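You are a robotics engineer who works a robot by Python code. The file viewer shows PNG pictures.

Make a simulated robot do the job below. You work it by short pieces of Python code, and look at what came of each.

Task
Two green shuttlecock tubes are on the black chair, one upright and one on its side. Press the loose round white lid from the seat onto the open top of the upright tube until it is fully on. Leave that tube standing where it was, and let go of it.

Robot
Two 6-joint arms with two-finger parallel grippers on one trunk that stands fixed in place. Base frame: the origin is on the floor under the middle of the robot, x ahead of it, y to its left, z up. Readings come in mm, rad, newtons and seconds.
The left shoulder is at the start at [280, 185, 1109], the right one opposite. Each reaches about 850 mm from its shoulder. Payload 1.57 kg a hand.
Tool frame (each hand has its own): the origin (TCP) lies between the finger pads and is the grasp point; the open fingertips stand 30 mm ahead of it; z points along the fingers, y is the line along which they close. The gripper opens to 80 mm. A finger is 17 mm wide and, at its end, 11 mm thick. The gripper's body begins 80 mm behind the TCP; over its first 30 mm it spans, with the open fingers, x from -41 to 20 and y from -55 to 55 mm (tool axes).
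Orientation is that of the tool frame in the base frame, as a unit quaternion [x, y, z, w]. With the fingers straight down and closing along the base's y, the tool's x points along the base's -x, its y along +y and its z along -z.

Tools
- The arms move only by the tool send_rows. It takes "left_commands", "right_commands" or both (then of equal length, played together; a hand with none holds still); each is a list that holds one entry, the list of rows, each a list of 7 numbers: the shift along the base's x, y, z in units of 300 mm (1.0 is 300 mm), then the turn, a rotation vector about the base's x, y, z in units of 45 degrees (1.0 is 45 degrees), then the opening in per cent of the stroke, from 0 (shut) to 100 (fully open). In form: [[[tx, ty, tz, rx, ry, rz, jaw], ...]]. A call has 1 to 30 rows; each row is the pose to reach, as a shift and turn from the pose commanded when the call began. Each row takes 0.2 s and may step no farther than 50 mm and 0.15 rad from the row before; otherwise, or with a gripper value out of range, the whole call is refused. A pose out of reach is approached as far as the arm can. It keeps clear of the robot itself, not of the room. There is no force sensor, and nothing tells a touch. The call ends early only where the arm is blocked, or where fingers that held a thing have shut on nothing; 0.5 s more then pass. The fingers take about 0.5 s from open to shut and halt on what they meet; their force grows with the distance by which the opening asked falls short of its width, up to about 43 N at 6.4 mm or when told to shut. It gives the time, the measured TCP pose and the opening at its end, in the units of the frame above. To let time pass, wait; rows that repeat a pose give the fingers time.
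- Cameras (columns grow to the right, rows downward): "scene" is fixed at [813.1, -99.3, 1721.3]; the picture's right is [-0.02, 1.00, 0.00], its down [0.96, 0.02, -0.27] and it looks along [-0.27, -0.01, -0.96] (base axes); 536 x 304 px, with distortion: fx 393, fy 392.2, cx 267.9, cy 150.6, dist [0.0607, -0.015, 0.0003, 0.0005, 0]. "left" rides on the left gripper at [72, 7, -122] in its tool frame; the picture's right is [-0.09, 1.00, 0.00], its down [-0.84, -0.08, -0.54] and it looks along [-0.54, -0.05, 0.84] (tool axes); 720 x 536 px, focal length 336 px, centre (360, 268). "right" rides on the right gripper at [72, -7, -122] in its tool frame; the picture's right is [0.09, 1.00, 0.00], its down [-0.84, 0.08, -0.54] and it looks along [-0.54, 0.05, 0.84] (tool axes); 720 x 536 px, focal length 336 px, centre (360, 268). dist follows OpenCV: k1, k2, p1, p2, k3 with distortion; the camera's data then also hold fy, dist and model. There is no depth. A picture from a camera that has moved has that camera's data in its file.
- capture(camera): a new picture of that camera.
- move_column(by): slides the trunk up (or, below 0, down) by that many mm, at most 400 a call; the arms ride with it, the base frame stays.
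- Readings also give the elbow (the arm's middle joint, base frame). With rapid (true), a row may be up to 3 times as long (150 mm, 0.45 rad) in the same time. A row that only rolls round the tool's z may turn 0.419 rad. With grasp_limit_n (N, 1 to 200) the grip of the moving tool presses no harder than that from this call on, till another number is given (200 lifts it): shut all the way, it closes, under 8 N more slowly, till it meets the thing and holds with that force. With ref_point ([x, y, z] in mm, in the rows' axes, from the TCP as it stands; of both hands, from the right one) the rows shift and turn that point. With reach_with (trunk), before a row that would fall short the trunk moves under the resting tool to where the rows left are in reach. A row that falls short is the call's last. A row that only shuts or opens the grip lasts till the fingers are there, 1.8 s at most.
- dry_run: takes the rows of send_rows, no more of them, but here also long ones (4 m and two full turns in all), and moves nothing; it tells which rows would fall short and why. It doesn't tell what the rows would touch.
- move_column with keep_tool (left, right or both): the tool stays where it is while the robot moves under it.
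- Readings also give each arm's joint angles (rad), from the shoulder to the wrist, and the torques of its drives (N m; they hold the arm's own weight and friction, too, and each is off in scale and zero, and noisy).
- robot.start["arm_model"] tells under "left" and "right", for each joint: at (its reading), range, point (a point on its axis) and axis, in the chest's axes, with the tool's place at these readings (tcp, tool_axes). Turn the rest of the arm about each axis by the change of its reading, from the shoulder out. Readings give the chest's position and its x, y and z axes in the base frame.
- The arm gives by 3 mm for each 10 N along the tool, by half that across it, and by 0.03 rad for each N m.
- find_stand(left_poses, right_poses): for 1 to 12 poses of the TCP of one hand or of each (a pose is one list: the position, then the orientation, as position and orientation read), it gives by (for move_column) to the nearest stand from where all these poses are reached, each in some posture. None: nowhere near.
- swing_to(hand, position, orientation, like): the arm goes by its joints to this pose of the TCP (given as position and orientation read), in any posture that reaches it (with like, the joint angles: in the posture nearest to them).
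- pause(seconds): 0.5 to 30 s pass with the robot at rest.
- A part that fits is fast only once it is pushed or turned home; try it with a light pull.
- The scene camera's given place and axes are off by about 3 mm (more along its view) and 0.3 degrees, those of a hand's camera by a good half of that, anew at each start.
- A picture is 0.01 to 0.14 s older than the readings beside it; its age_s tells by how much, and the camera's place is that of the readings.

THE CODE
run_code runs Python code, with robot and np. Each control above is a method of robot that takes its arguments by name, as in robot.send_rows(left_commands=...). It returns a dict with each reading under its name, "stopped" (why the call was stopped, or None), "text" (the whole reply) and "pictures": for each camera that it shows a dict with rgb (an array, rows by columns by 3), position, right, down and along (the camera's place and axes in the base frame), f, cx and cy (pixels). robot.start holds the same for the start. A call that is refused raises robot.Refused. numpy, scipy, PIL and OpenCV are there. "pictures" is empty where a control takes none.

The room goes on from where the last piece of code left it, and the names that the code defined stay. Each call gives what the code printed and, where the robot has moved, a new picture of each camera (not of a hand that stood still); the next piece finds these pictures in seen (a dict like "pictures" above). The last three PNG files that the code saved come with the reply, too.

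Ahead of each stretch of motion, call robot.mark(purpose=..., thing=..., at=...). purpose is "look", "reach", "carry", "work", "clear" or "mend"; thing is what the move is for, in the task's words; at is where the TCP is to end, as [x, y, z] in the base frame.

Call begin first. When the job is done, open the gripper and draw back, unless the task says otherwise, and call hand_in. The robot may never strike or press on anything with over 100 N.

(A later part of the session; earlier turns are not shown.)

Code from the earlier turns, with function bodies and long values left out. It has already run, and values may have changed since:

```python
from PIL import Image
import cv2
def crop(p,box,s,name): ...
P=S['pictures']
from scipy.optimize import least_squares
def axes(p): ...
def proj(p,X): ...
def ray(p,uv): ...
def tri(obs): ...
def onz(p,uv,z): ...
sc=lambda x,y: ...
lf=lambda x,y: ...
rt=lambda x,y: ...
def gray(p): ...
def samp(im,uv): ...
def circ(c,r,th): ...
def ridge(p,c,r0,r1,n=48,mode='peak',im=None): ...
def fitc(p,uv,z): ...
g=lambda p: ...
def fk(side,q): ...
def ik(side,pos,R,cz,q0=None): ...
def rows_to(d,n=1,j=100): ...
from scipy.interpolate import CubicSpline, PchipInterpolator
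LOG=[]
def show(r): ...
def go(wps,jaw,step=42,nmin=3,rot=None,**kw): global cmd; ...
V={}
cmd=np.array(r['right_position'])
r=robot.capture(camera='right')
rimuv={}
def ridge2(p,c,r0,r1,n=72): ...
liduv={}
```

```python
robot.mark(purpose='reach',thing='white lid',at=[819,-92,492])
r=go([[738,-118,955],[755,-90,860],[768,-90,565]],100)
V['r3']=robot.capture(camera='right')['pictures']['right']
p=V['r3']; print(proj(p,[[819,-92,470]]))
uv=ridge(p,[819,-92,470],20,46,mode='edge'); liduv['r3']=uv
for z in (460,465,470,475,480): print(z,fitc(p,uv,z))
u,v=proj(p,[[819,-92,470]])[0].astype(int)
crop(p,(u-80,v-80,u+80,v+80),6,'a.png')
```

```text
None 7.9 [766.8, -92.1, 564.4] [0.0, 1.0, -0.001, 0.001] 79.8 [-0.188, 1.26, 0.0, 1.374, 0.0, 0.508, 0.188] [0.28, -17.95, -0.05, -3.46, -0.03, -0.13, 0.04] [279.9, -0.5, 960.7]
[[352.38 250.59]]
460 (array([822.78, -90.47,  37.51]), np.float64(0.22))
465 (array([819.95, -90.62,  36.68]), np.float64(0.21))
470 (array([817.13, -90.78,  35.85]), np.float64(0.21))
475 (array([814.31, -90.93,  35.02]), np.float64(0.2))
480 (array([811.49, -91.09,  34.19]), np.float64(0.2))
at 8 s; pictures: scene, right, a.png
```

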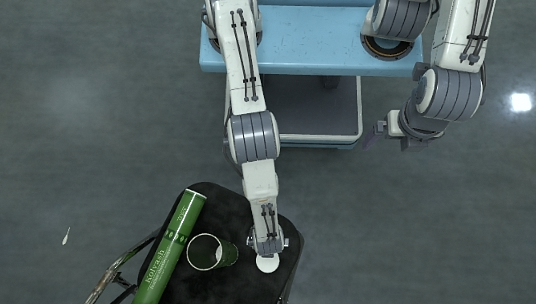

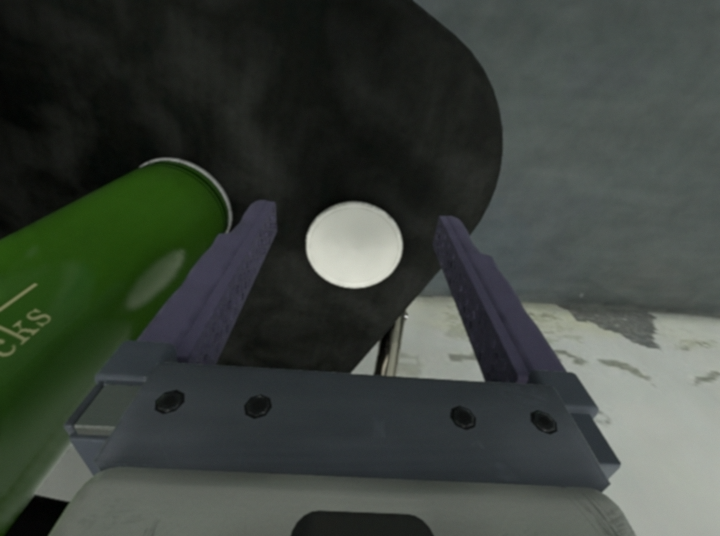

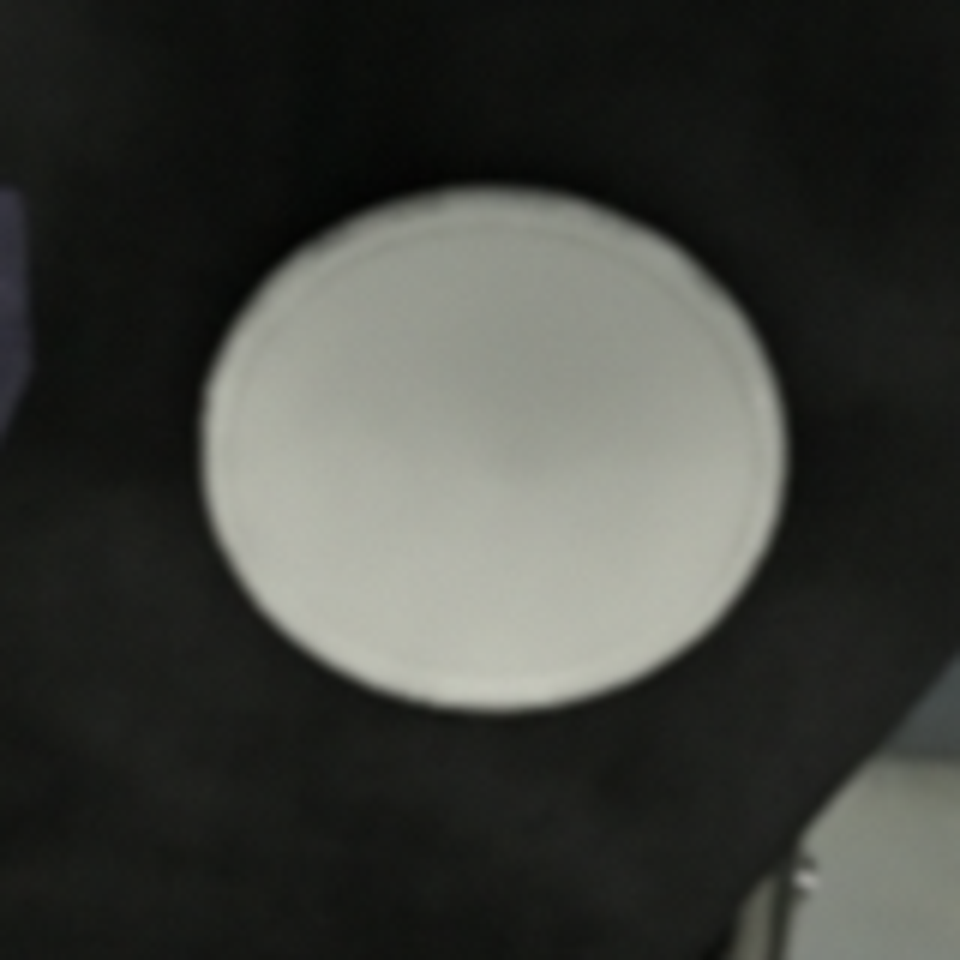

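```python
def avg(cam,n=6):
    ps=[robot.capture(camera=cam)['pictures'][cam] for i in range(n)]
    p=dict(ps[-1]); p['rgb']=np.mean([q['rgb'].astype(float) for q in ps],0).round().astype(np.uint8); return p
V['r3']=avg('right',4)
def ortho(p,z,xr,yr,res=1.):
    xs=np.arange(*xr,res);ys=np.arange(*yr,res);X,Y=np.meshgrid(xs,ys,indexing='ij')
    uv=proj(p,np.c_[X.ravel(),Y.ravel(),np.full(X.size,z)]); return samp(gray(p),uv).reshape(X.shape)
def bp(a): return cv2.GaussianBlur(a,(0,0),2.)-cv2.GaussianBlur(a,(0,0),9)
for k in ('r2','l0','r1','l2'):
  for xr,yr in (((690,770),(-170,-70)),((660,750),(-260,-160))):
    zs=np.arange(435,480,1.);cs=[np.corrcoef(bp(ortho(V['r3'],z,xr,yr)).ravel(),bp(ortho(V[k],z,xr,yr)).ravel())[0,1] for z in zs]
    print(k,xr,yr,zs[np.argmax(cs)],np.max(cs).round(2))
def over(p,circs,box,s,name,gam=1):
    im=Image.fromarray((255*(p['rgb']/255.)**gam).astype(np.uint8)).crop(box); im=np.array(im.resize((im.width*s,im.height*s),Image.BICUBIC))
    for c,r,col in circs:
        uv=(proj(p,circ(c,r,np.linspace(0,2*np.pi,90)))-box[:2])*s
        for u in uv: cv2.circle(im,(int(u[0]),int(u[1])),1,col,-1)
    Image.fromarray(im).save(name)
over(V['r3'],[([801,-218.7,455],36,(255,0,0)),([801,-218.7,462],36,(0,255,255))],(125,140,255,250),8,'a.png',.7)
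over(V['l2'],[([802,-219,455],36,(255,0,0)),([802,-219,462],36,(0,255,255))],(175,195,295,255),10,'b.png',.7)
over(V['r1'],[([801,-218.7,455],36,(255,0,0)),([801,-218.7,462],36,(0,255,255))],(390,230,445,275),16,'c.png',.7)
```

```text
r2 (690, 770) (-170, -70) 456.0 0.95
r2 (660, 750) (-260, -160) 457.0 0.38
l0 (690, 770) (-170, -70) 464.0 0.93
l0 (660, 750) (-260, -160) 479.0 0.43
r1 (690, 770) (-170, -70) 446.0 0.24
r1 (660, 750) (-260, -160) 456.0 0.16
l2 (690, 770) (-170, -70) 461.0 0.95
l2 (660, 750) (-260, -160) 479.0 0.52
at 8 s; pictures: a.png, b.png, c.png
```

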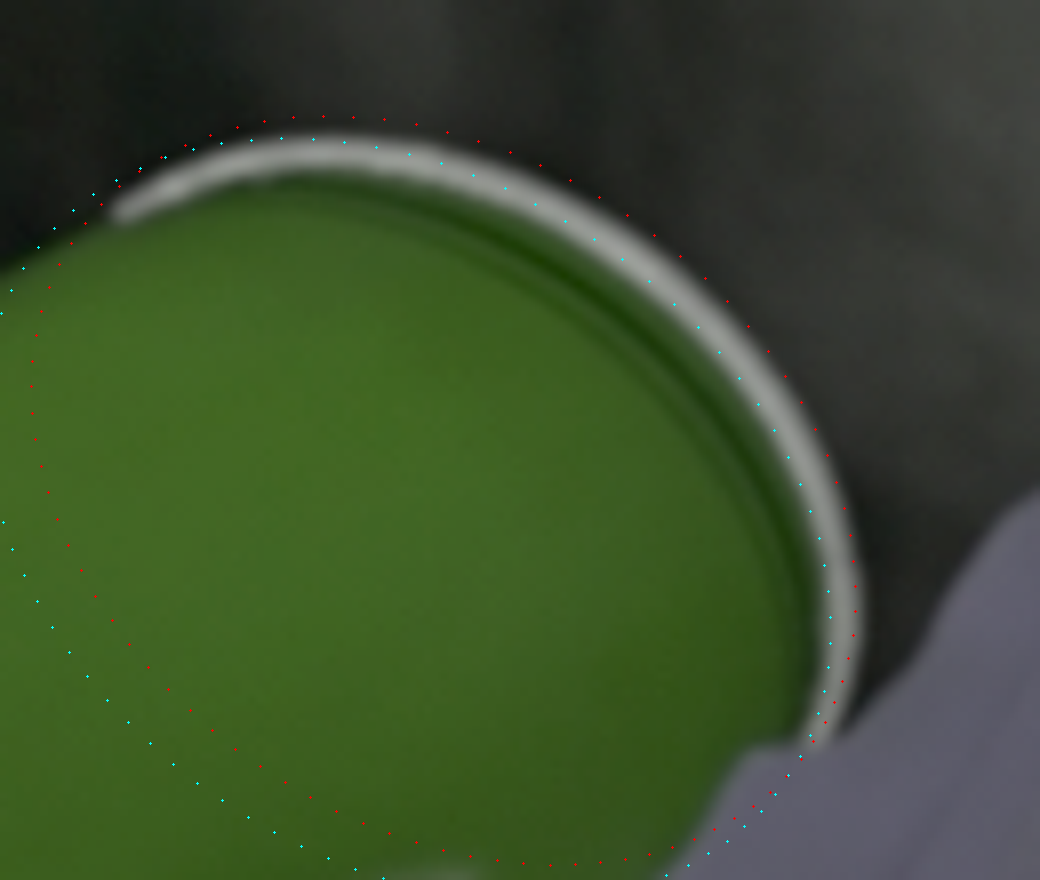

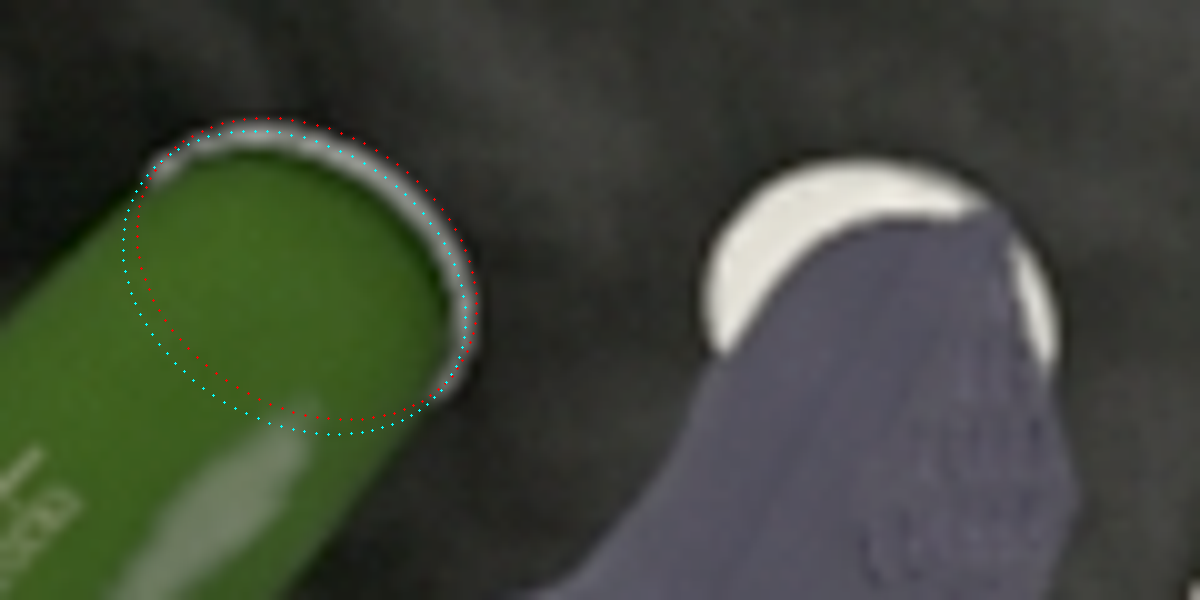

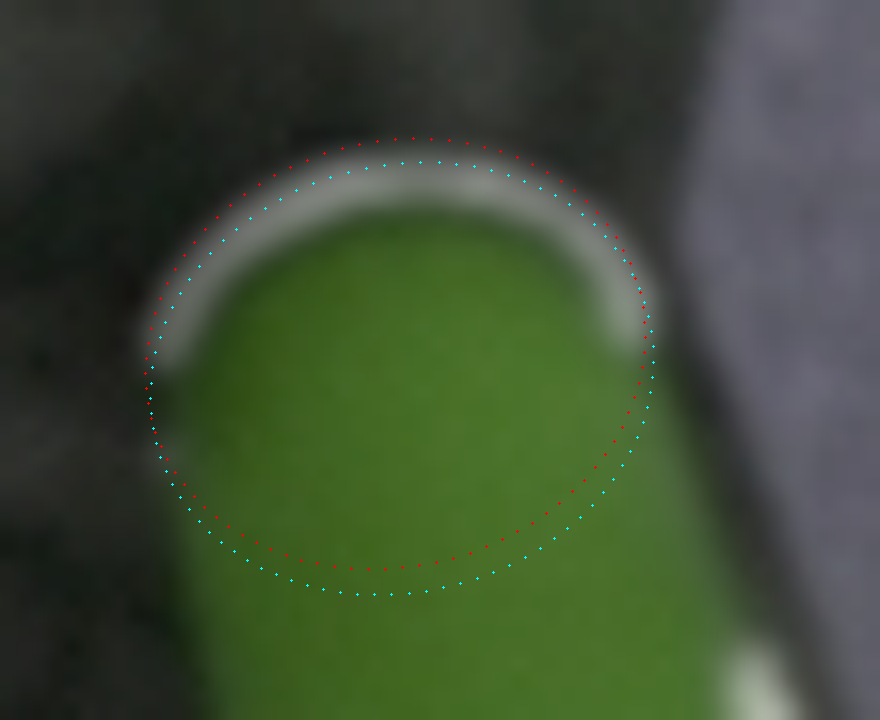

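```python
robot.mark(purpose='reach',thing='white lid',at=[820,-90.6,490])
off=np.array(LOG[-1]['right_position'])-cmd; print(off)
r=go([np.array([806,-90.8,535])-off,np.array([820,-90.6,510])-off],100,step=30)
V['r4']=p=avg('right',4)
uv=ridge(p,[820,-90.6,465],26,42,mode='edge'); liduv['r4']=uv
for z in (460,465,470,475): print(z,fitc(p,uv,z))
over(p,[([820,-90.6,465],36.6,(255,0,0))],(235,105,475,275),5,'a.png')
```

```text
[-1.2 -2.1 -0.6]
None 9.4 [821.7, -89.2, 510.7] [0.0, 1.0, -0.001, 0.001] 79.8 [-0.175, 1.559, 0.0, 0.853, 0.0, 0.73, 0.175] [0.02, -19.58, 0.02, -3.98, 0.0, -0.11, 0.07] [279.9, -0.5, 960.7]
460 (array([821.57, -91.89,  37.76]), np.float64(0.19))
465 (array([819.49, -92.03,  36.66]), np.float64(0.19))
470 (array([817.4 , -92.17,  35.56]), np.float64(0.18))
475 (array([815.31, -92.3 ,  34.47]), np.float64(0.18))
at 9 s; pictures: scene, right, a.png
```

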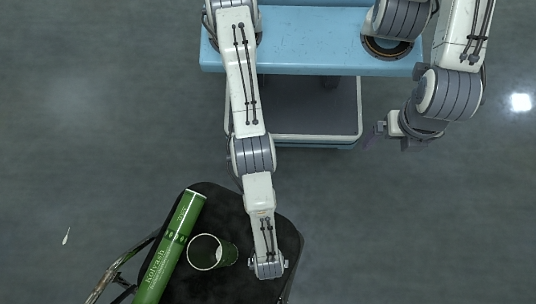

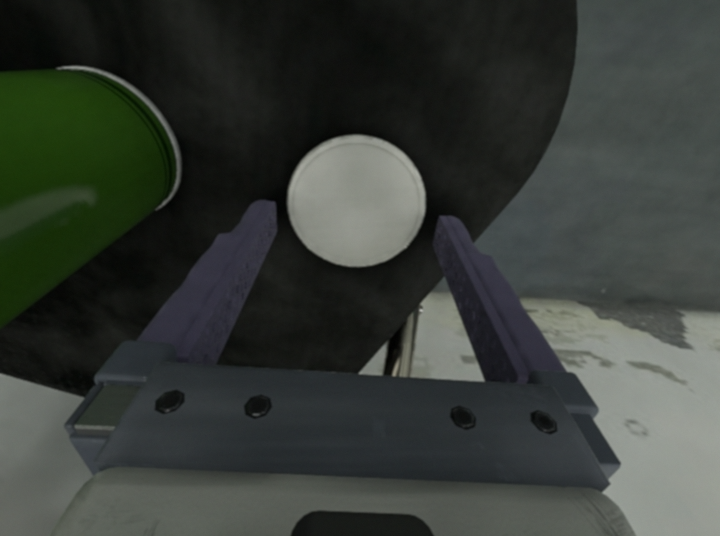

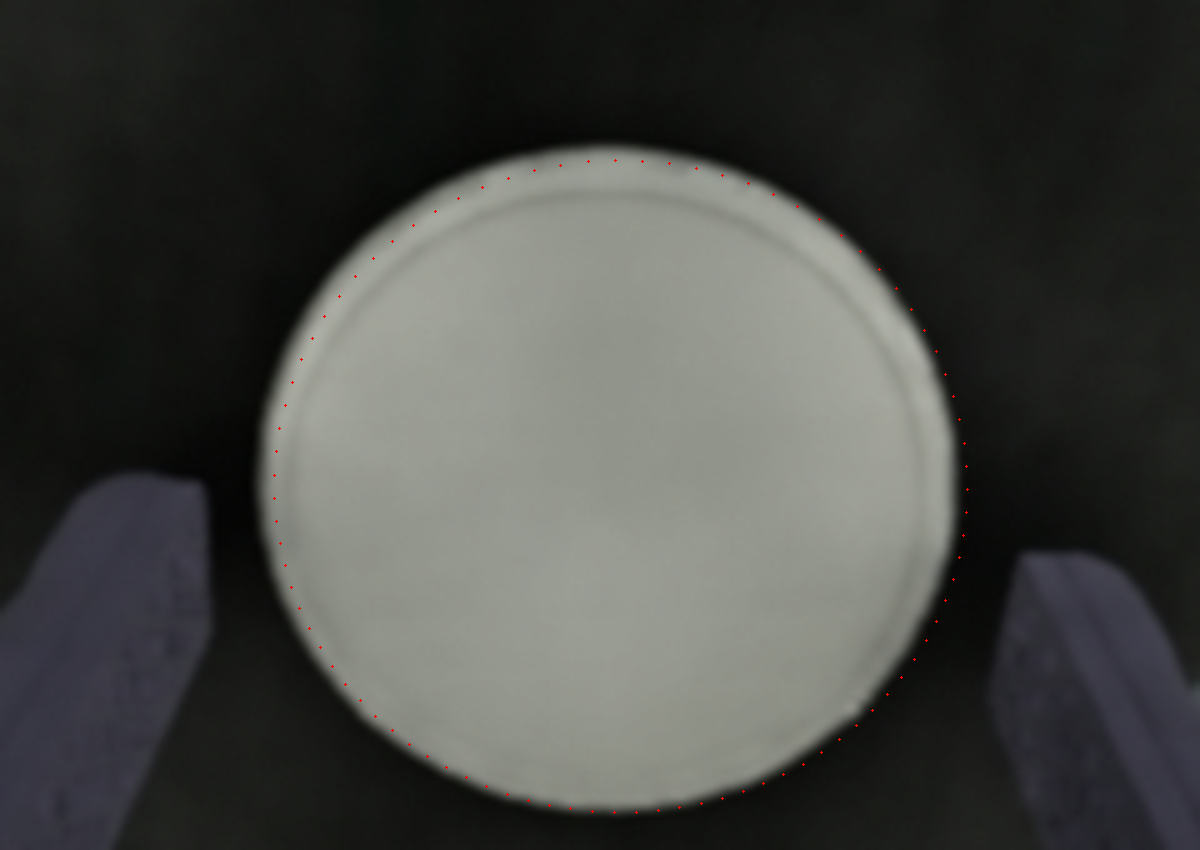

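```python
tips=onz(p,[[276,201.6],[277.6,231],[439.4,215.4],[432.4,244.4]],510.7-30)
print(tips-np.array(r['right_position']), tips.mean(0)-np.array(r['right_position']))
for k in ('r2','r3','l2'):
  for xr,yr in (((720,775),(-170,-50)),):
    zs=np.arange(435,480,.5);cs=[np.corrcoef(bp(ortho(V['r4'],z,xr,yr)).ravel(),bp(ortho(V[k],z,xr,yr)).ravel())[0,1] for z in zs]
    print(k,xr,yr,zs[np.argmax(cs)],np.max(cs).round(2))
```

```text
[[ -8.65 -41.68 -30.  ]
 [  6.92 -41.54 -30.  ]
 [ -8.88  37.17 -30.  ]
 [  7.24  37.13 -30.  ]] [ -0.85  -2.23 -30.  ]
r2 (720, 775) (-170, -50) 458.5 0.24
r3 (720, 775) (-170, -50) 456.0 0.23
l2 (720, 775) (-170, -50) 458.5 0.23
at 9 s; pictures: none, as the robot has not moved
```

```python
robot.mark(purpose='reach',thing='white lid',at=[820.4,-89.8,489])
r=go([cmd+np.array([-1.3,-0.6,-21.7])],100)
V['r5']=p=robot.capture(camera='right')['pictures']['right']
uv=ridge(p,[819.5,-92,465],28,38.8,mode='edge'); liduv['r5']=uv
for z in (460,465,470): print(z,fitc(p,uv,z))
over(p,[],(235,125,475,315),5,'a.png')
```

```text
None 10.4 [819.5, -88.7, 490.0] [0.0, 1.0, -0.001, 0.001] 79.8 [-0.175, 1.625, 0.0, 0.78, 0.0, 0.738, 0.175] [-0.06, -17.45, 0.11, -3.95, -0.04, -0.35, 0.1] [279.7, -0.5, 960.8]
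460 (array([822.5 , -91.52,  37.98]), np.float64(0.22))
465 (array([820.08, -91.68,  36.73]), np.float64(0.21))
470 (array([817.65, -91.84,  35.48]), np.float64(0.2))
at 10 s; pictures: scene, right, a.png
```

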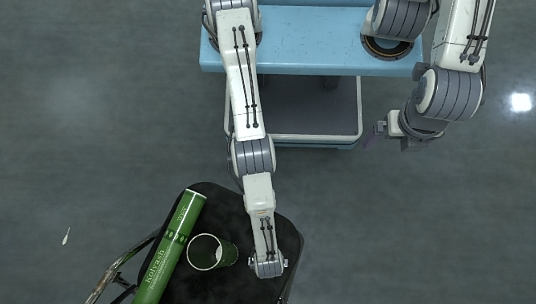

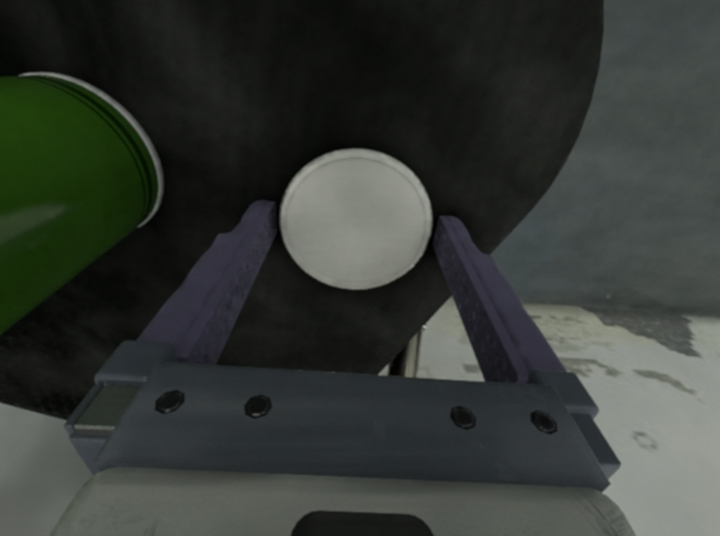

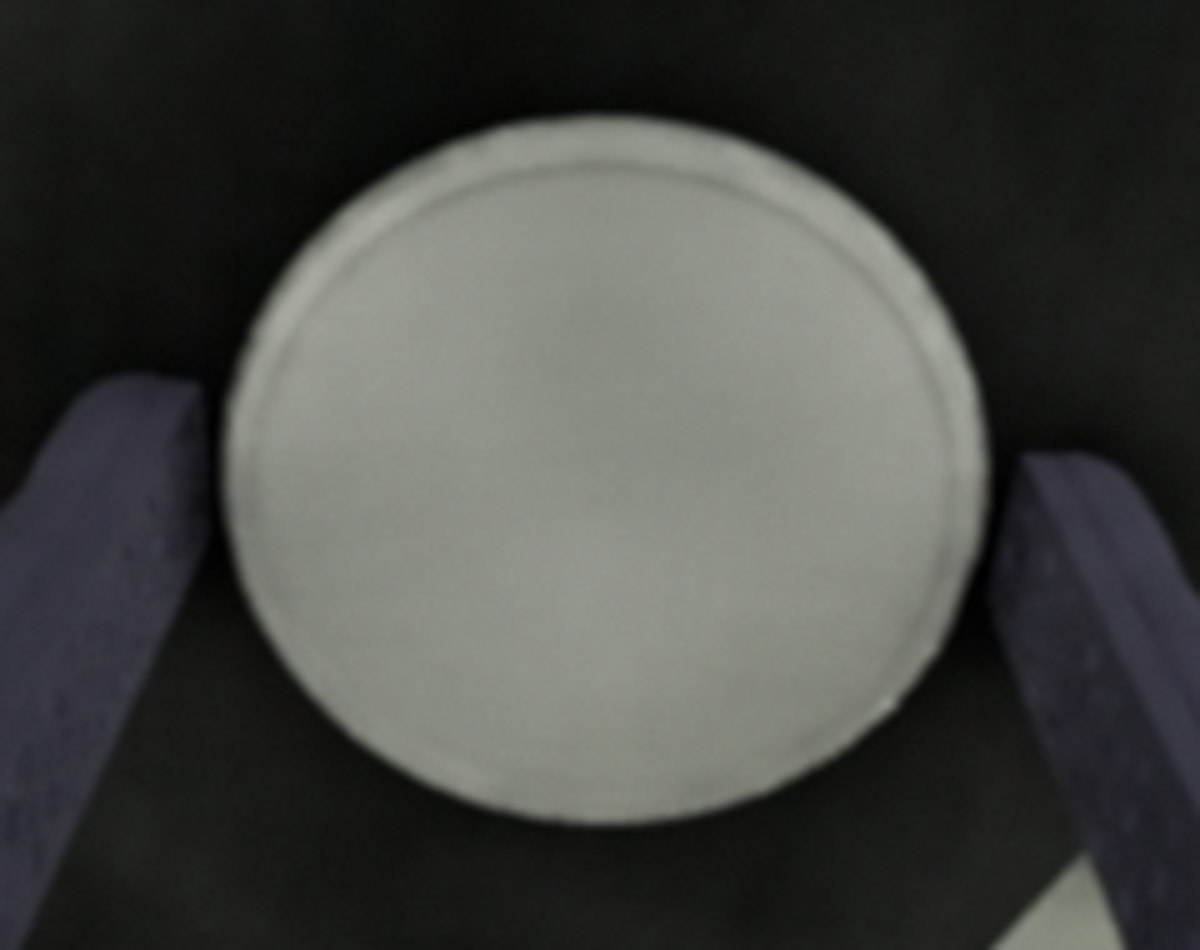

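```python
r=robot.send_rows(right_commands=[[[0,0,0,0,0,0,0]]],grasp_limit_n=25); show(r); LOG.append(r)
V['r6']=p=avg('right',3)
uv=ridge(p,[819.5,-92,465],28,38.8,mode='edge'); liduv['r6']=uv
for z in (460,465,470): print(z,fitc(p,uv,z))
over(p,[],(235,125,475,315),5,'a.png')
```

```text
None 11.1 [819.9, -88.6, 490.0] [0.0, 1.0, -0.001, 0.001] 69.4 [-0.175, 1.625, 0.0, 0.777, 0.0, 0.74, 0.175] [0.21, -17.66, 0.1, -4.03, 0.06, -0.24, 0.01] [279.8, -0.5, 960.7]
460 (array([823.  , -90.79,  38.06]), np.float64(0.5))
465 (array([820.57, -90.97,  36.81]), np.float64(0.48))
470 (array([818.15, -91.16,  35.56]), np.float64(0.46))
at 11 s; pictures: scene, right, a.png
```

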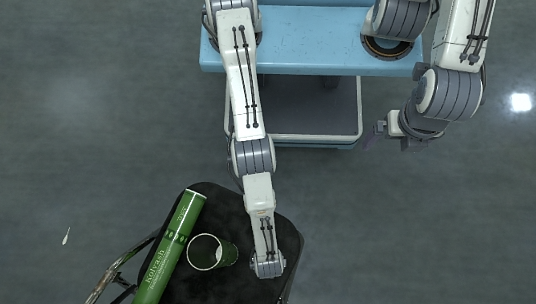

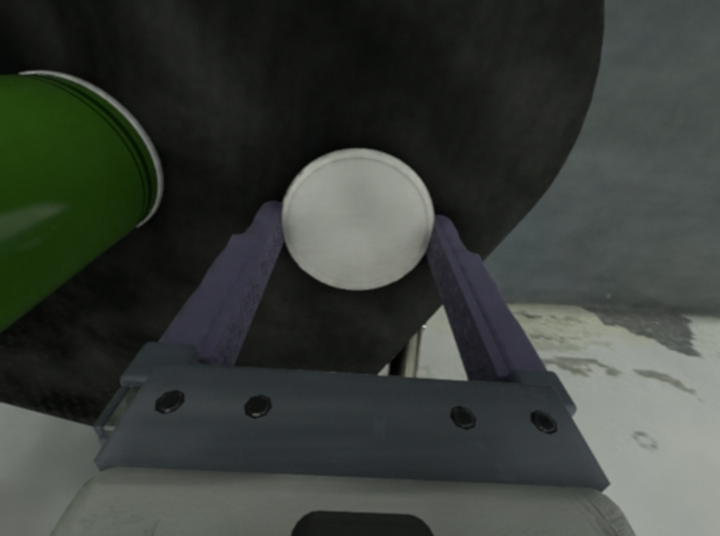

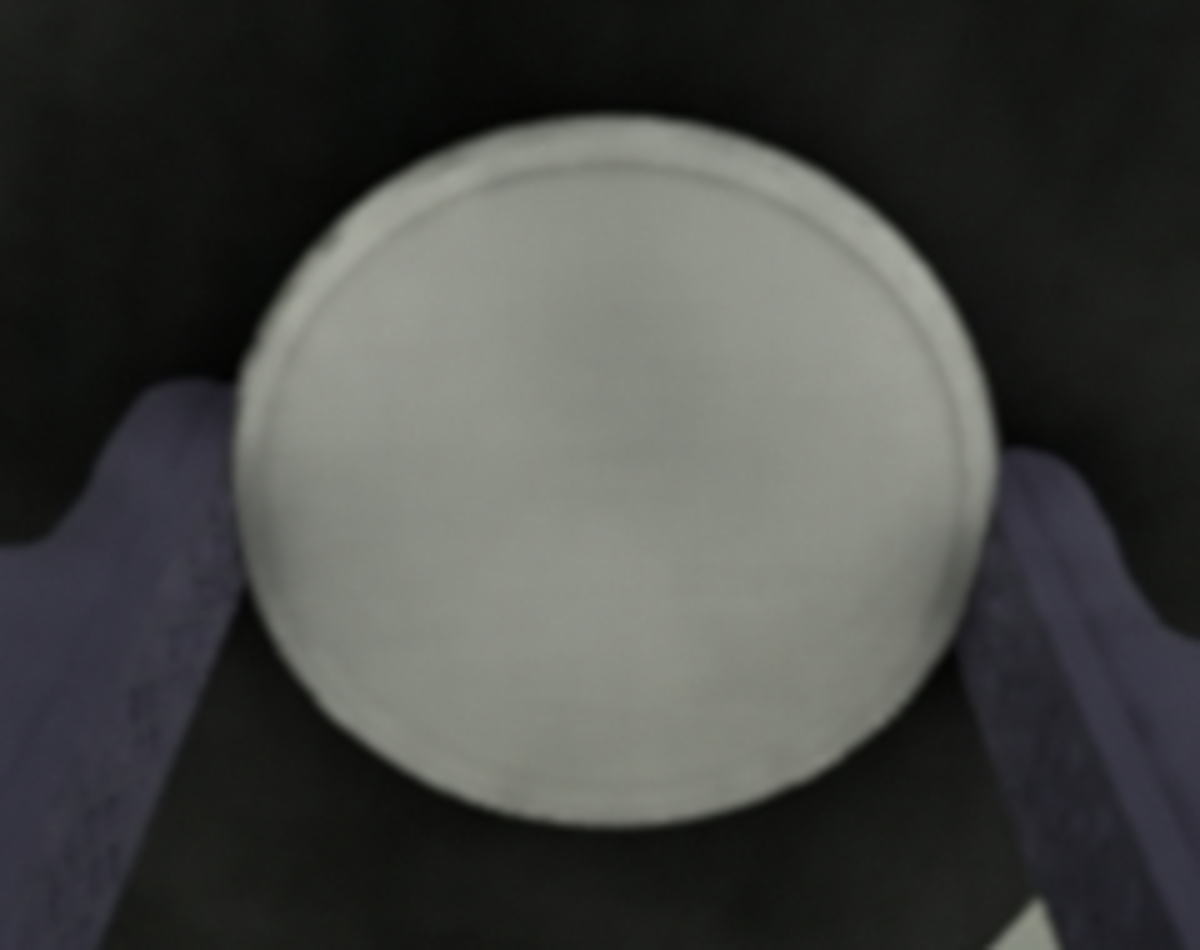

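```python
robot.mark(purpose='carry',thing='white lid',at=[801.5,-216.5,945])
print(cmd)
r=go([[cmd[0],cmd[1],870],[816,-100,962],[808,-160,995],[802,-216,985]],0)
V['r7']=p=avg('right',4); V['l7']=avg('left',4)
over(p,[([801,-218.7,912],33.8,(255,0,0))],(235,105,475,315),5,'a.png')
over(V['l7'],[([802,-219,912],33.8,(255,0,0))],(0,350,120,500),7,'b.png')
```

```text
[819.9 -89.1 488.9]
None 15.2 [801.7, -215.6, 984.8] [0.0, 1.0, -0.001, 0.001] 69.3 [0.061, 0.66, 0.0, 0.988, 0.0, 1.494, -0.061] [0.71, -16.3, 0.0, -5.44, -0.06, -0.07, -0.01] [279.9, -0.5, 960.7]
at 15 s; pictures: scene, right, a.png, b.png
```

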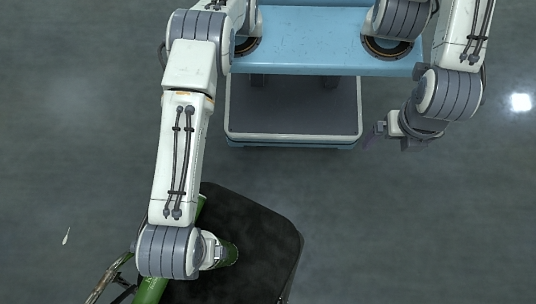

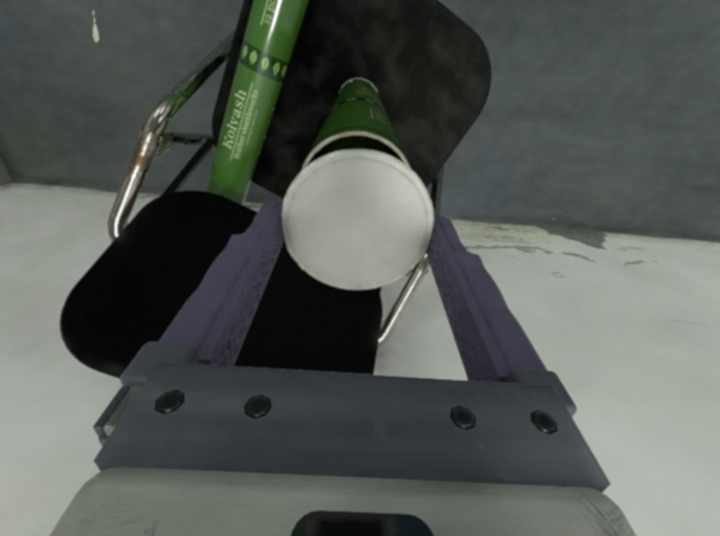

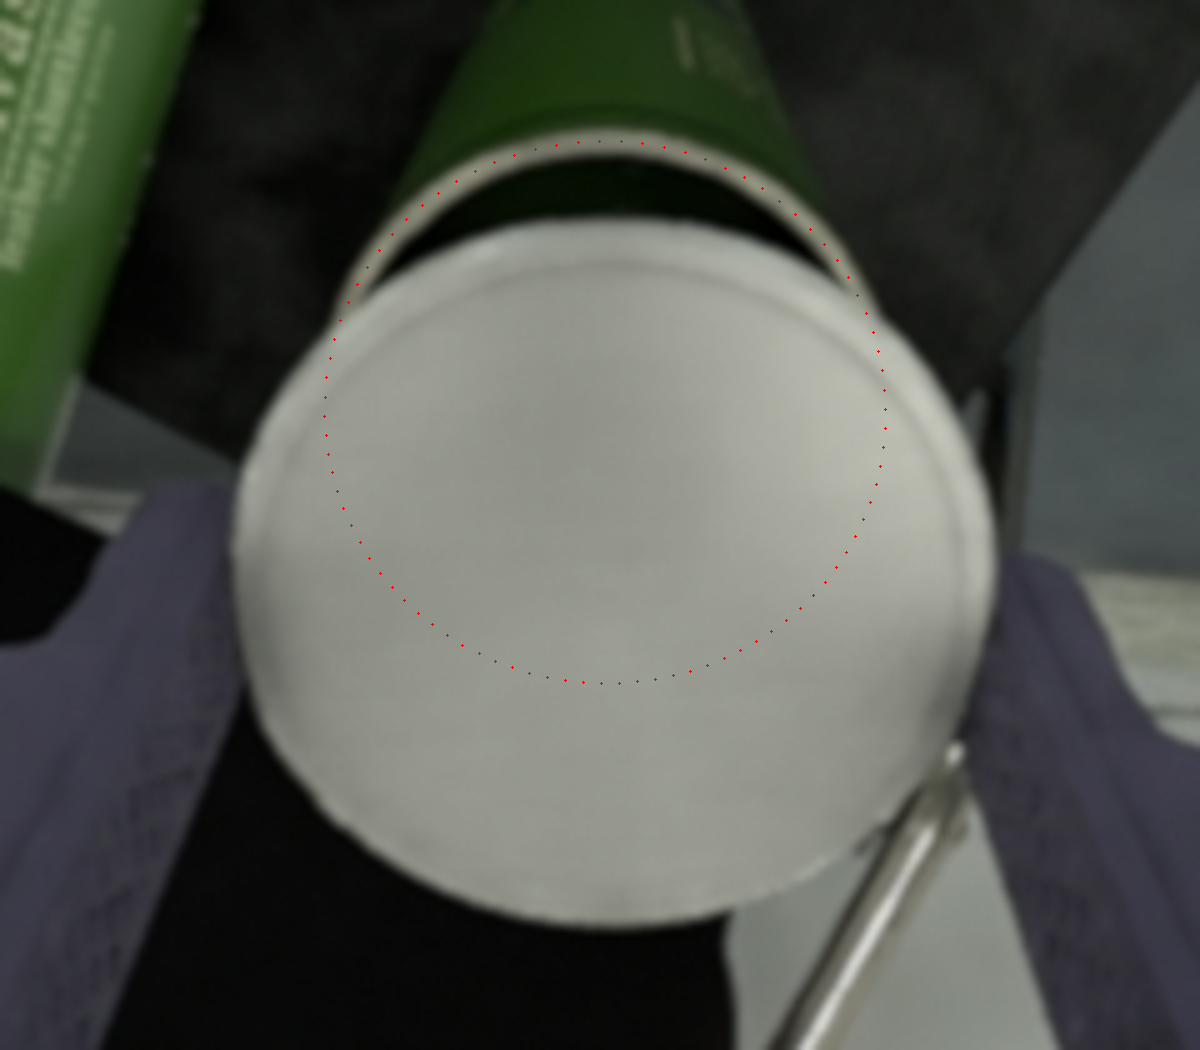

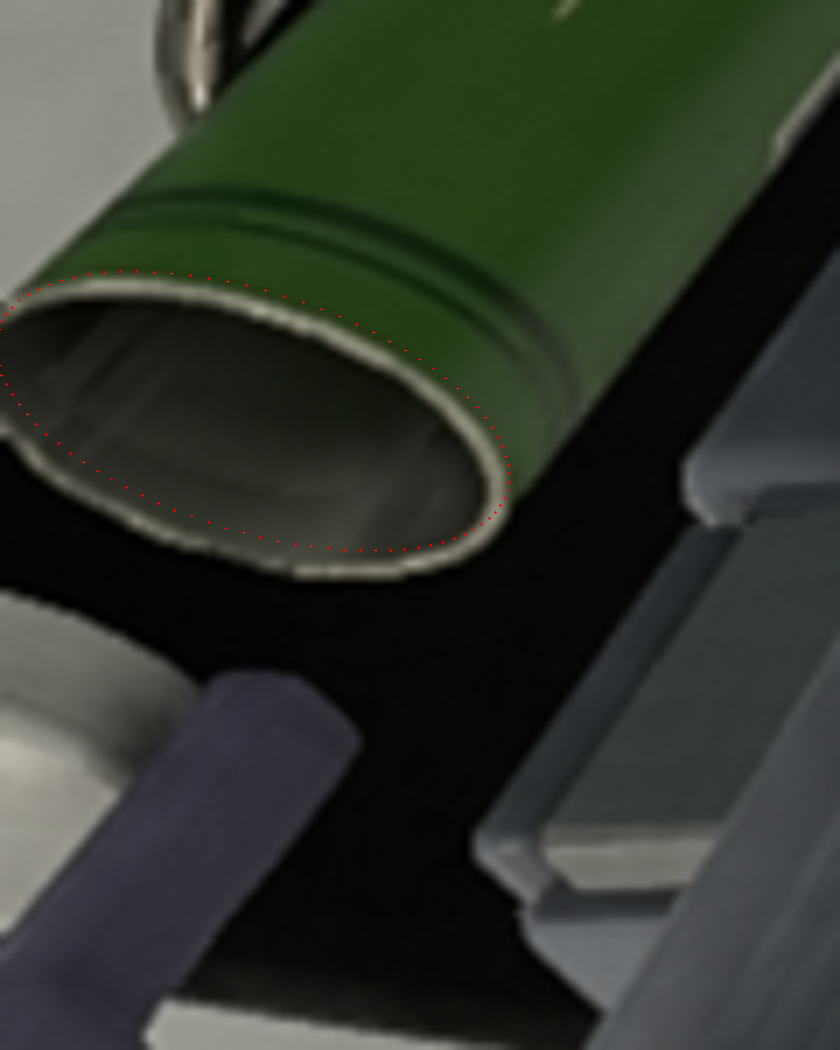

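```python
def arc(p,c,r,w,t0,t1,n=40,mode='peak'):
    im=p['rgb'].astype(float)[:,:,0]; out=[]
    for th in np.radians(np.linspace(t0,t1,n)):
        rs=np.linspace(r-w,r+w,200); uv=proj(p,circ(c,rs,th)); v=samp(im,uv)
        if mode=='peak':
            ww=np.clip(v-(v.max()*0.6+v.min()*0.4),0,None); out.append((uv*ww[:,None]).sum(0)/ww.sum())
        else:
            t=(v.max()+v.min())/2; i=np.where(v>t)[0].max(); out.append(uv[i])
    return np.array(out)
p=V['r7']; T=np.array(LOG[-1]['right_position'])
uv=arc(p,[801,-218.7,912],33.8,3,185-58,185+58); rimuv['r7']=uv
for z in (908,910,912,914,916): print('rim',z,fitc(p,uv,z),fitc(V['r2'],rimuv['r2'],z)[0],fitc(V['r0'],rimuv['r0'],z)[0])
c=[T[0]-1,T[1]-2.5,T[2]-22]
uvn=arc(p,c,36,2.5,185-45,185+45,mode='edge'); uvf=arc(p,c,36,2.5,-60,18,mode='edge')
for dz in (16,19,22,25,30):
    print('lid',dz,fitc(p,uvn,T[2]-dz),fitc(p,uvf,T[2]-dz),fitc(p,np.vstack([uvn,uvf]),T[2]-dz))
pl=V['l7']
uvl=arc(pl,[801,-218.7,915],33.8,5,-20,190)
for z in (910,912,914,916,918): print('L',z,fitc(pl,uvl,z))
over(pl,[([801,-218.7,915+43],32.5,(255,0,0)),([801,-218.7,915+51],36,(0,255,0)),([801,-218.7,915+57],36,(0,255,255))],(0,420,70,490),14,'b.png',.7)
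```

```text
rim 908 (array([ 801.17, -218.64,   33.28]), np.float64(0.35)) [ 804.03 -219.08   34.37] [ 805.29 -216.52   34.36]
rim 910 (array([ 800.44, -218.68,   32.94]), np.float64(0.35)) [ 802.35 -218.89   34.05] [ 803.22 -217.4    34.17]
rim 912 (array([ 799.72, -218.73,   32.6 ]), np.float64(0.35)) [ 800.66 -218.71   33.73] [ 801.15 -218.28   33.99]
rim 914 (array([ 799.  , -218.77,   32.26]), np.float64(0.34)) [ 798.98 -218.52   33.41] [ 799.08 -219.16   33.8 ]
rim 916 (array([ 798.27, -218.82,   31.93]), np.float64(0.34)) [ 797.3  -218.33   33.1 ] [ 797.01 -220.04   33.62]
lid 16 (array([ 796.84, -218.01,   34.92]), np.float64(0.3)) (array([ 797.52, -217.94,   34.89]), np.float64(0.07)) (array([ 797.16, -217.91,   35.21]), np.float64(0.23))
lid 19 (array([ 798.3 , -217.9 ,   35.67]), np.float64(0.31)) (array([ 798.99, -217.83,   35.64]), np.float64(0.07)) (array([ 798.62, -217.79,   35.97]), np.float64(0.23))
lid 22 (array([ 799.75, -217.79,   36.42]), np.float64(0.32)) (array([ 800.46, -217.72,   36.39]), np.float64(0.08)) (array([ 800.09, -217.68,   36.73]), np.float64(0.24))
lid 25 (array([ 801.21, -217.68,   37.17]), np.float64(0.32)) (array([ 801.93, -217.62,   37.15]), np.float64(0.08)) (array([ 801.55, -217.57,   37.49]), np.float64(0.24))
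lid 30 (array([ 803.63, -217.5 ,   38.43]), np.float64(0.34)) (array([ 804.38, -217.43,   38.4 ]), np.float64(0.08)) (array([ 803.99, -217.39,   38.76]), np.float64(0.25))
L 910 (array([ 808.18, -227.5 ,   35.25]), np.float64(0.65))
L 912 (array([ 805.54, -224.06,   34.93]), np.float64(0.65))
L 914 (array([ 802.89, -220.62,   34.6 ]), np.float64(0.64))
L 916 (array([ 800.24, -217.19,   34.28]), np.float64(0.64))
L 918 (array([ 797.59, -213.75,   33.95]), np.float64(0.63))
at 15 s; pictures: b.png
```

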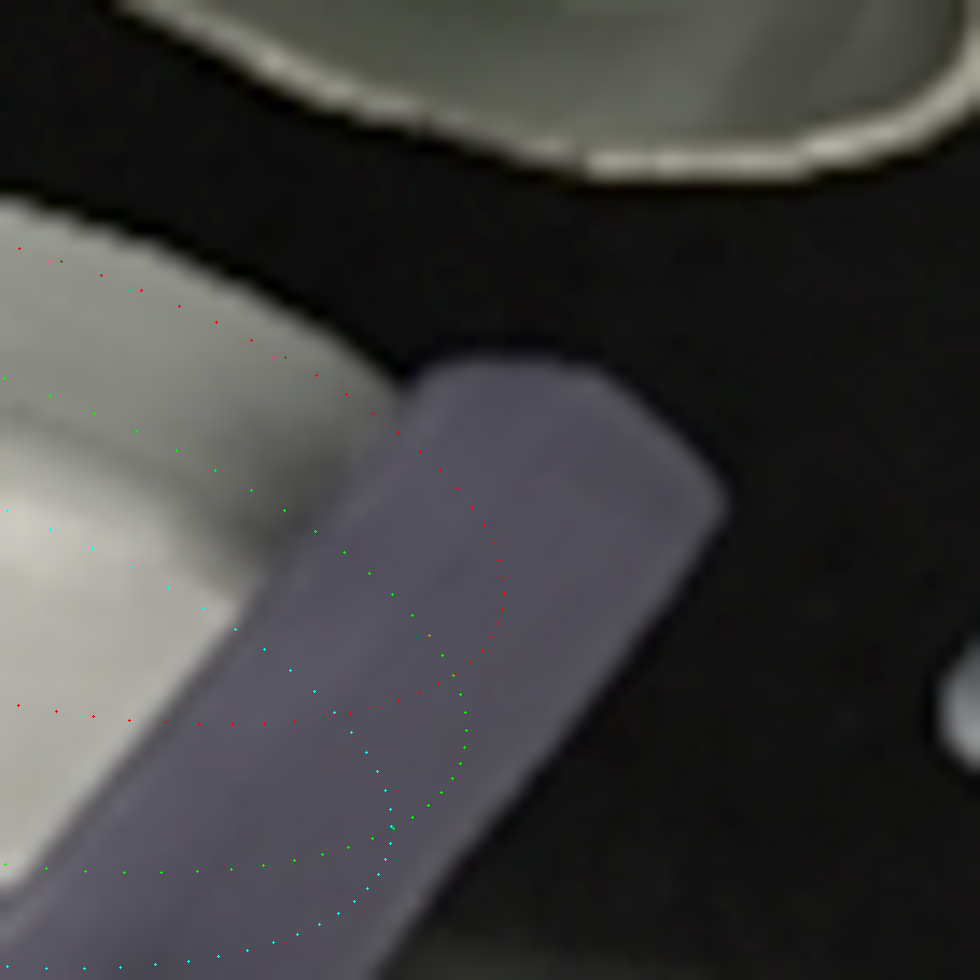

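```python
robot.mark(purpose='carry',thing='white lid',at=[804.3,-216.5,946])
r=go([cmd+np.array([2.5,-0.8,-38])],0,step=25)
V['r8']=p=avg('right',4); V['l8']=avg('left',4); T=np.array(r['right_position'])
over(p,[([801,-218.7,912],33.8,(255,0,0))],(270,125,445,235),7,'a.png')
over(V['l8'],[],(0,360,100,470),10,'b.png',.8)
```

```text
None 16.4 [805.3, -217.3, 945.3] [0.0, 1.0, -0.001, 0.001] 69.3 [0.061, 0.677, 0.0, 1.093, 0.0, 1.372, -0.061] [0.09, -16.39, 0.0, -5.23, -0.04, -0.1, 0.06] [279.9, -0.5, 960.7]
at 16 s; pictures: scene, right, a.png, b.png
```

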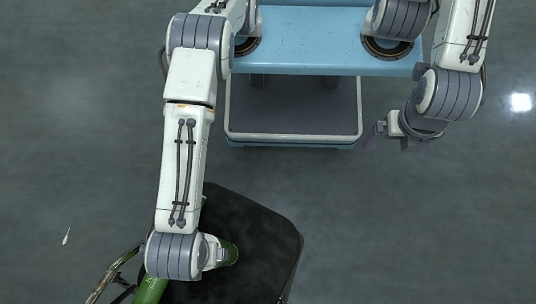

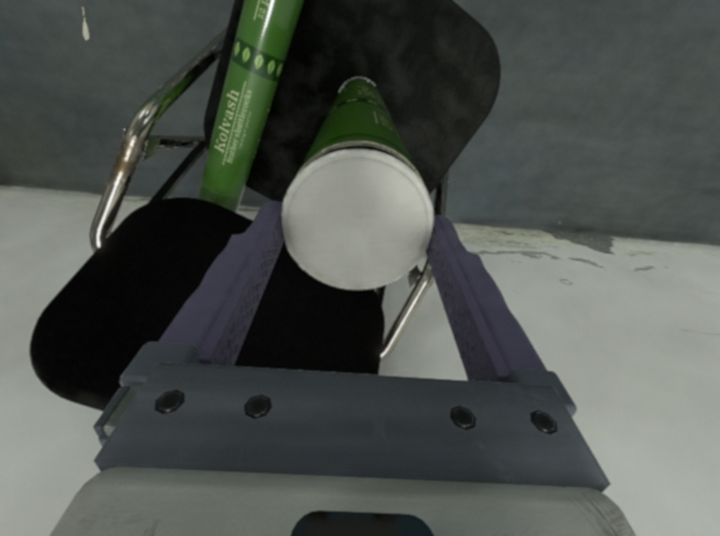

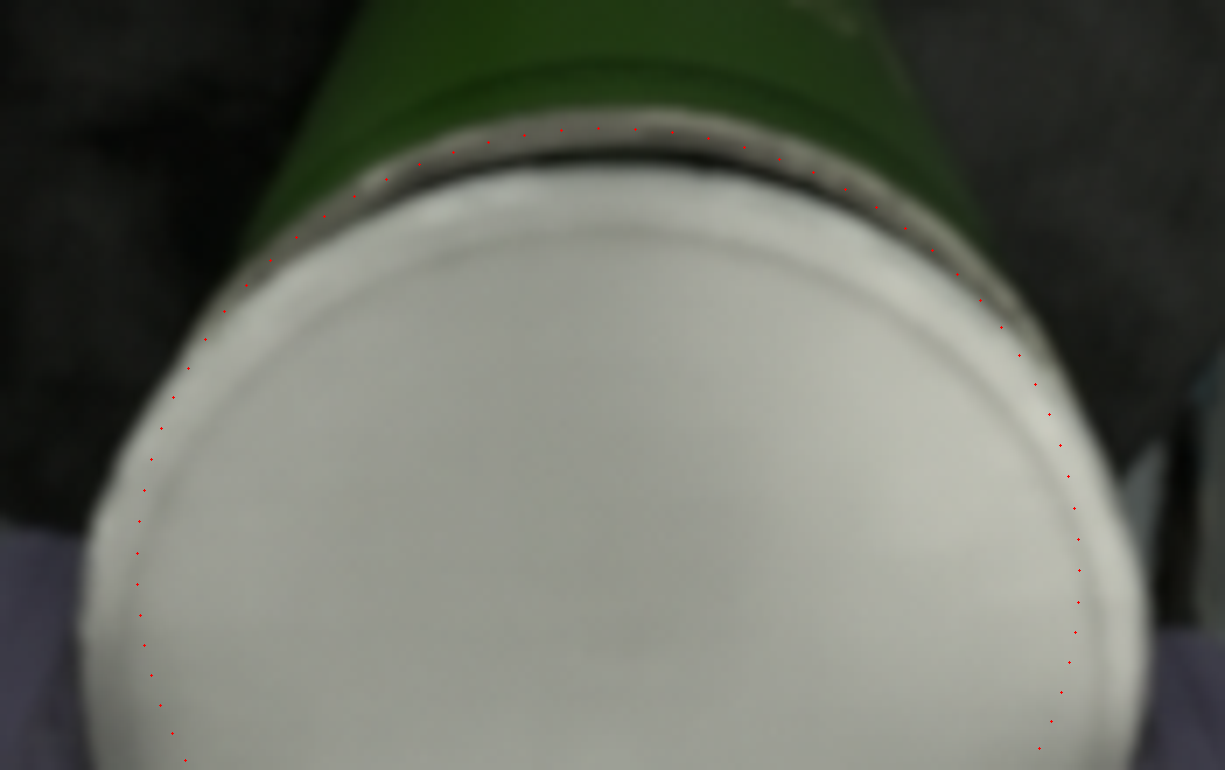

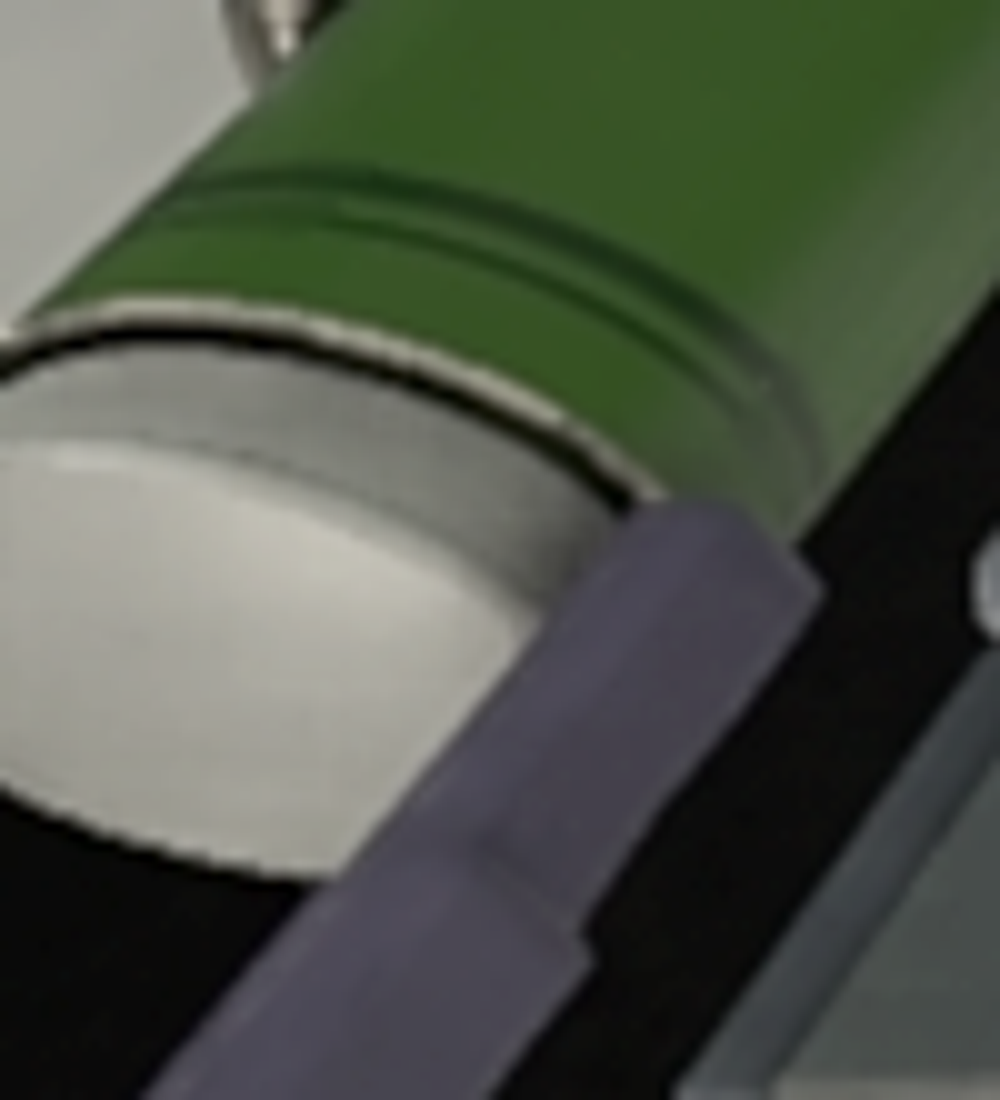

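```python
def prof(p,c,rs,th,ch=2,dth=2):
    im=p['rgb'].astype(float)[:,:,ch]
    return np.mean([samp(im,proj(p,circ(c,rs,np.radians(th+d)))) for d in np.linspace(-dth,dth,5)],0)
def fitfix(p,uv,z,R):
    X=onz(p,uv,z); f=lambda q:np.hypot(X[:,0]-q[0],X[:,1]-q[1])-R
    r=least_squares(f,[801,-219],loss='soft_l1',f_scale=.3); return r.x.round(2),f(r.x).std().round(2)
def outer(p,c,ths,r0=33.8,r1=38):
    out=[]
    for th in ths:
        rs=np.linspace(r0,r1,100); v=prof(p,c,rs,th); g=np.gradient(cv2.GaussianBlur(v[None],(0,0),5)[0]); i=np.argmin(g)
        out.append(proj(p,circ(c,rs[i],np.radians(th)))[0])
    return np.array(out)
c=[801,-218.7,912]
for k in ('r2','r7','r8'):
    uv=outer(V[k],c,np.linspace(135,230,20)); print(k,fitc(V[k],uv,912),fitfix(V[k],uv,912,35.1))
print(fitc(V['r2'],outer(V['r2'],c,np.linspace(0,360,60)),912))
p=V['r8']; c=[T[0]-3.5,T[1]-2.3,T[2]-18]
uvn=arc(p,c,35.4,1,185-25,185+25,mode='edge'); uvf=arc(p,c,35.4,2.5,-60,18,mode='edge')
print(fitfix(p,uvn,T[2]-19,35.5),fitfix(p,uvf,T[2]-17,35.5),fitc(p,np.vstack([uvn,uvf]),T[2]-18))
# lid in hand, from the full outline
for k,TT in (('r6',LOG[-3]['right_position']),):
    cc=np.array(TT)+[-3.5,-2.3,-18]
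    uv=np.vstack([arc(V[k],cc,35.4,2.5,110,250,mode='edge'),arc(V[k],cc,35.4,2.5,-70,70,mode='edge')])
    print(fitc(V[k],uv,cc[2]),TT)
# left camera: rim, plug bottom, flange far edge
pl=V['l8']
def ledge(p,c,R,ths,z0,z1,sign):
    out=[];im=p['rgb'].astype(float)[:,:,2]
    for th in ths:
        zs=np.linspace(z0,z1,100); X=np.array([circ([c[0],c[1],z],R,np.radians(th)) for z in zs]); v=samp(im,proj(p,X))
        g=sign*np.gradient(cv2.GaussianBlur(v[None],(0,0),3)[0]); out.append(zs[np.argmax(g)])
    return np.array(out)
cl=[801.3,-218.6]; ths=np.arange(115,200,10)
print(ths)
print('rim outer',ledge(pl,cl,35,ths,911,916.5,1))
print('plug',ledge(pl,cl,32.6,ths,916,922,1))
print('far top',ledge(pl,cl,35.4,np.arange(-30,15,10),926,938,-1))
```

```text
r2 (array([ 799.62, -218.86,   34.42]), np.float64(0.16)) (array([ 800.41, -218.82]), np.float64(0.18))
r7 (array([ 801.01, -218.57,   35.01]), np.float64(0.05)) (array([ 801.11, -218.57]), np.float64(0.05))
r8 (array([ 801.04, -217.94,   35.24]), np.float64(0.05)) (array([ 800.89, -217.94]), np.float64(0.05))
(array([ 800.87, -218.76,   35.37]), np.float64(0.24))
(array([ 801.77, -218.45]), np.float64(0.07)) (array([ 801.89, -218.42]), np.float64(0.08)) (array([ 802.08, -218.31,   36.03]), np.float64(0.08))
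(array([817.37, -91.16,  35.3 ]), np.float64(0.18)) [819.9, -88.6, 490.0]
[115 125 135 145 155 165 175 185 195]
rim outer [914.44 914.44 914.72 914.61 914.61 914.61 914.89 914.17 914.06]
plug [917.64 917.82 917.88 918.12 918.55 918.3  918.48 918.3  918.12]
far top [932.79 932.79 937.03 927.58 928.42]
at 16 s; pictures: none, as the robot has not moved
```

```python
robot.mark(purpose='work',thing='white lid',at=[804,-216.5,931])
def rel(ds,jaw,**kw):
    global cmd
    js=jaw if hasattr(jaw,'__len__') else [jaw]*len(ds)
    r=robot.send_rows(right_commands=[[[d[0]/300,d[1]/300,d[2]/300,0,0,0,j] for d,j in zip(ds,js)]],**kw); cmd=cmd+np.array(ds[-1]); show(r); print('cmd',cmd); LOG.append(r); return r
def look(n):
    V['r'+n]=avg('right',3); V['l'+n]=avg('left',3)
    over(V['r'+n],[],(250,60,470,310),4,'a.png'); over(V['l'+n],[],(0,360,100,470),10,'b.png',.8)
r=rel([[-.8,.5,-1],[-.8,.5,-2.5],[-.8,.5,-4.5],[-.8,.5,-7],[-.8,.5,-9]],0)
look('9')
```

```text
None 17.7 [804.3, -217.5, 937.6] [0.0, 1.0, -0.001, 0.001] 69.4 [0.061, 0.674, 0.0, 1.122, 0.0, 1.344, -0.061] [-0.22, -15.29, 0.09, -4.43, -0.04, -0.1, 0.05] [279.8, -0.5, 960.7]
cmd [ 803.7 -216.3  938. ]
at 18 s; pictures: scene, right, a.png, b.png
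```

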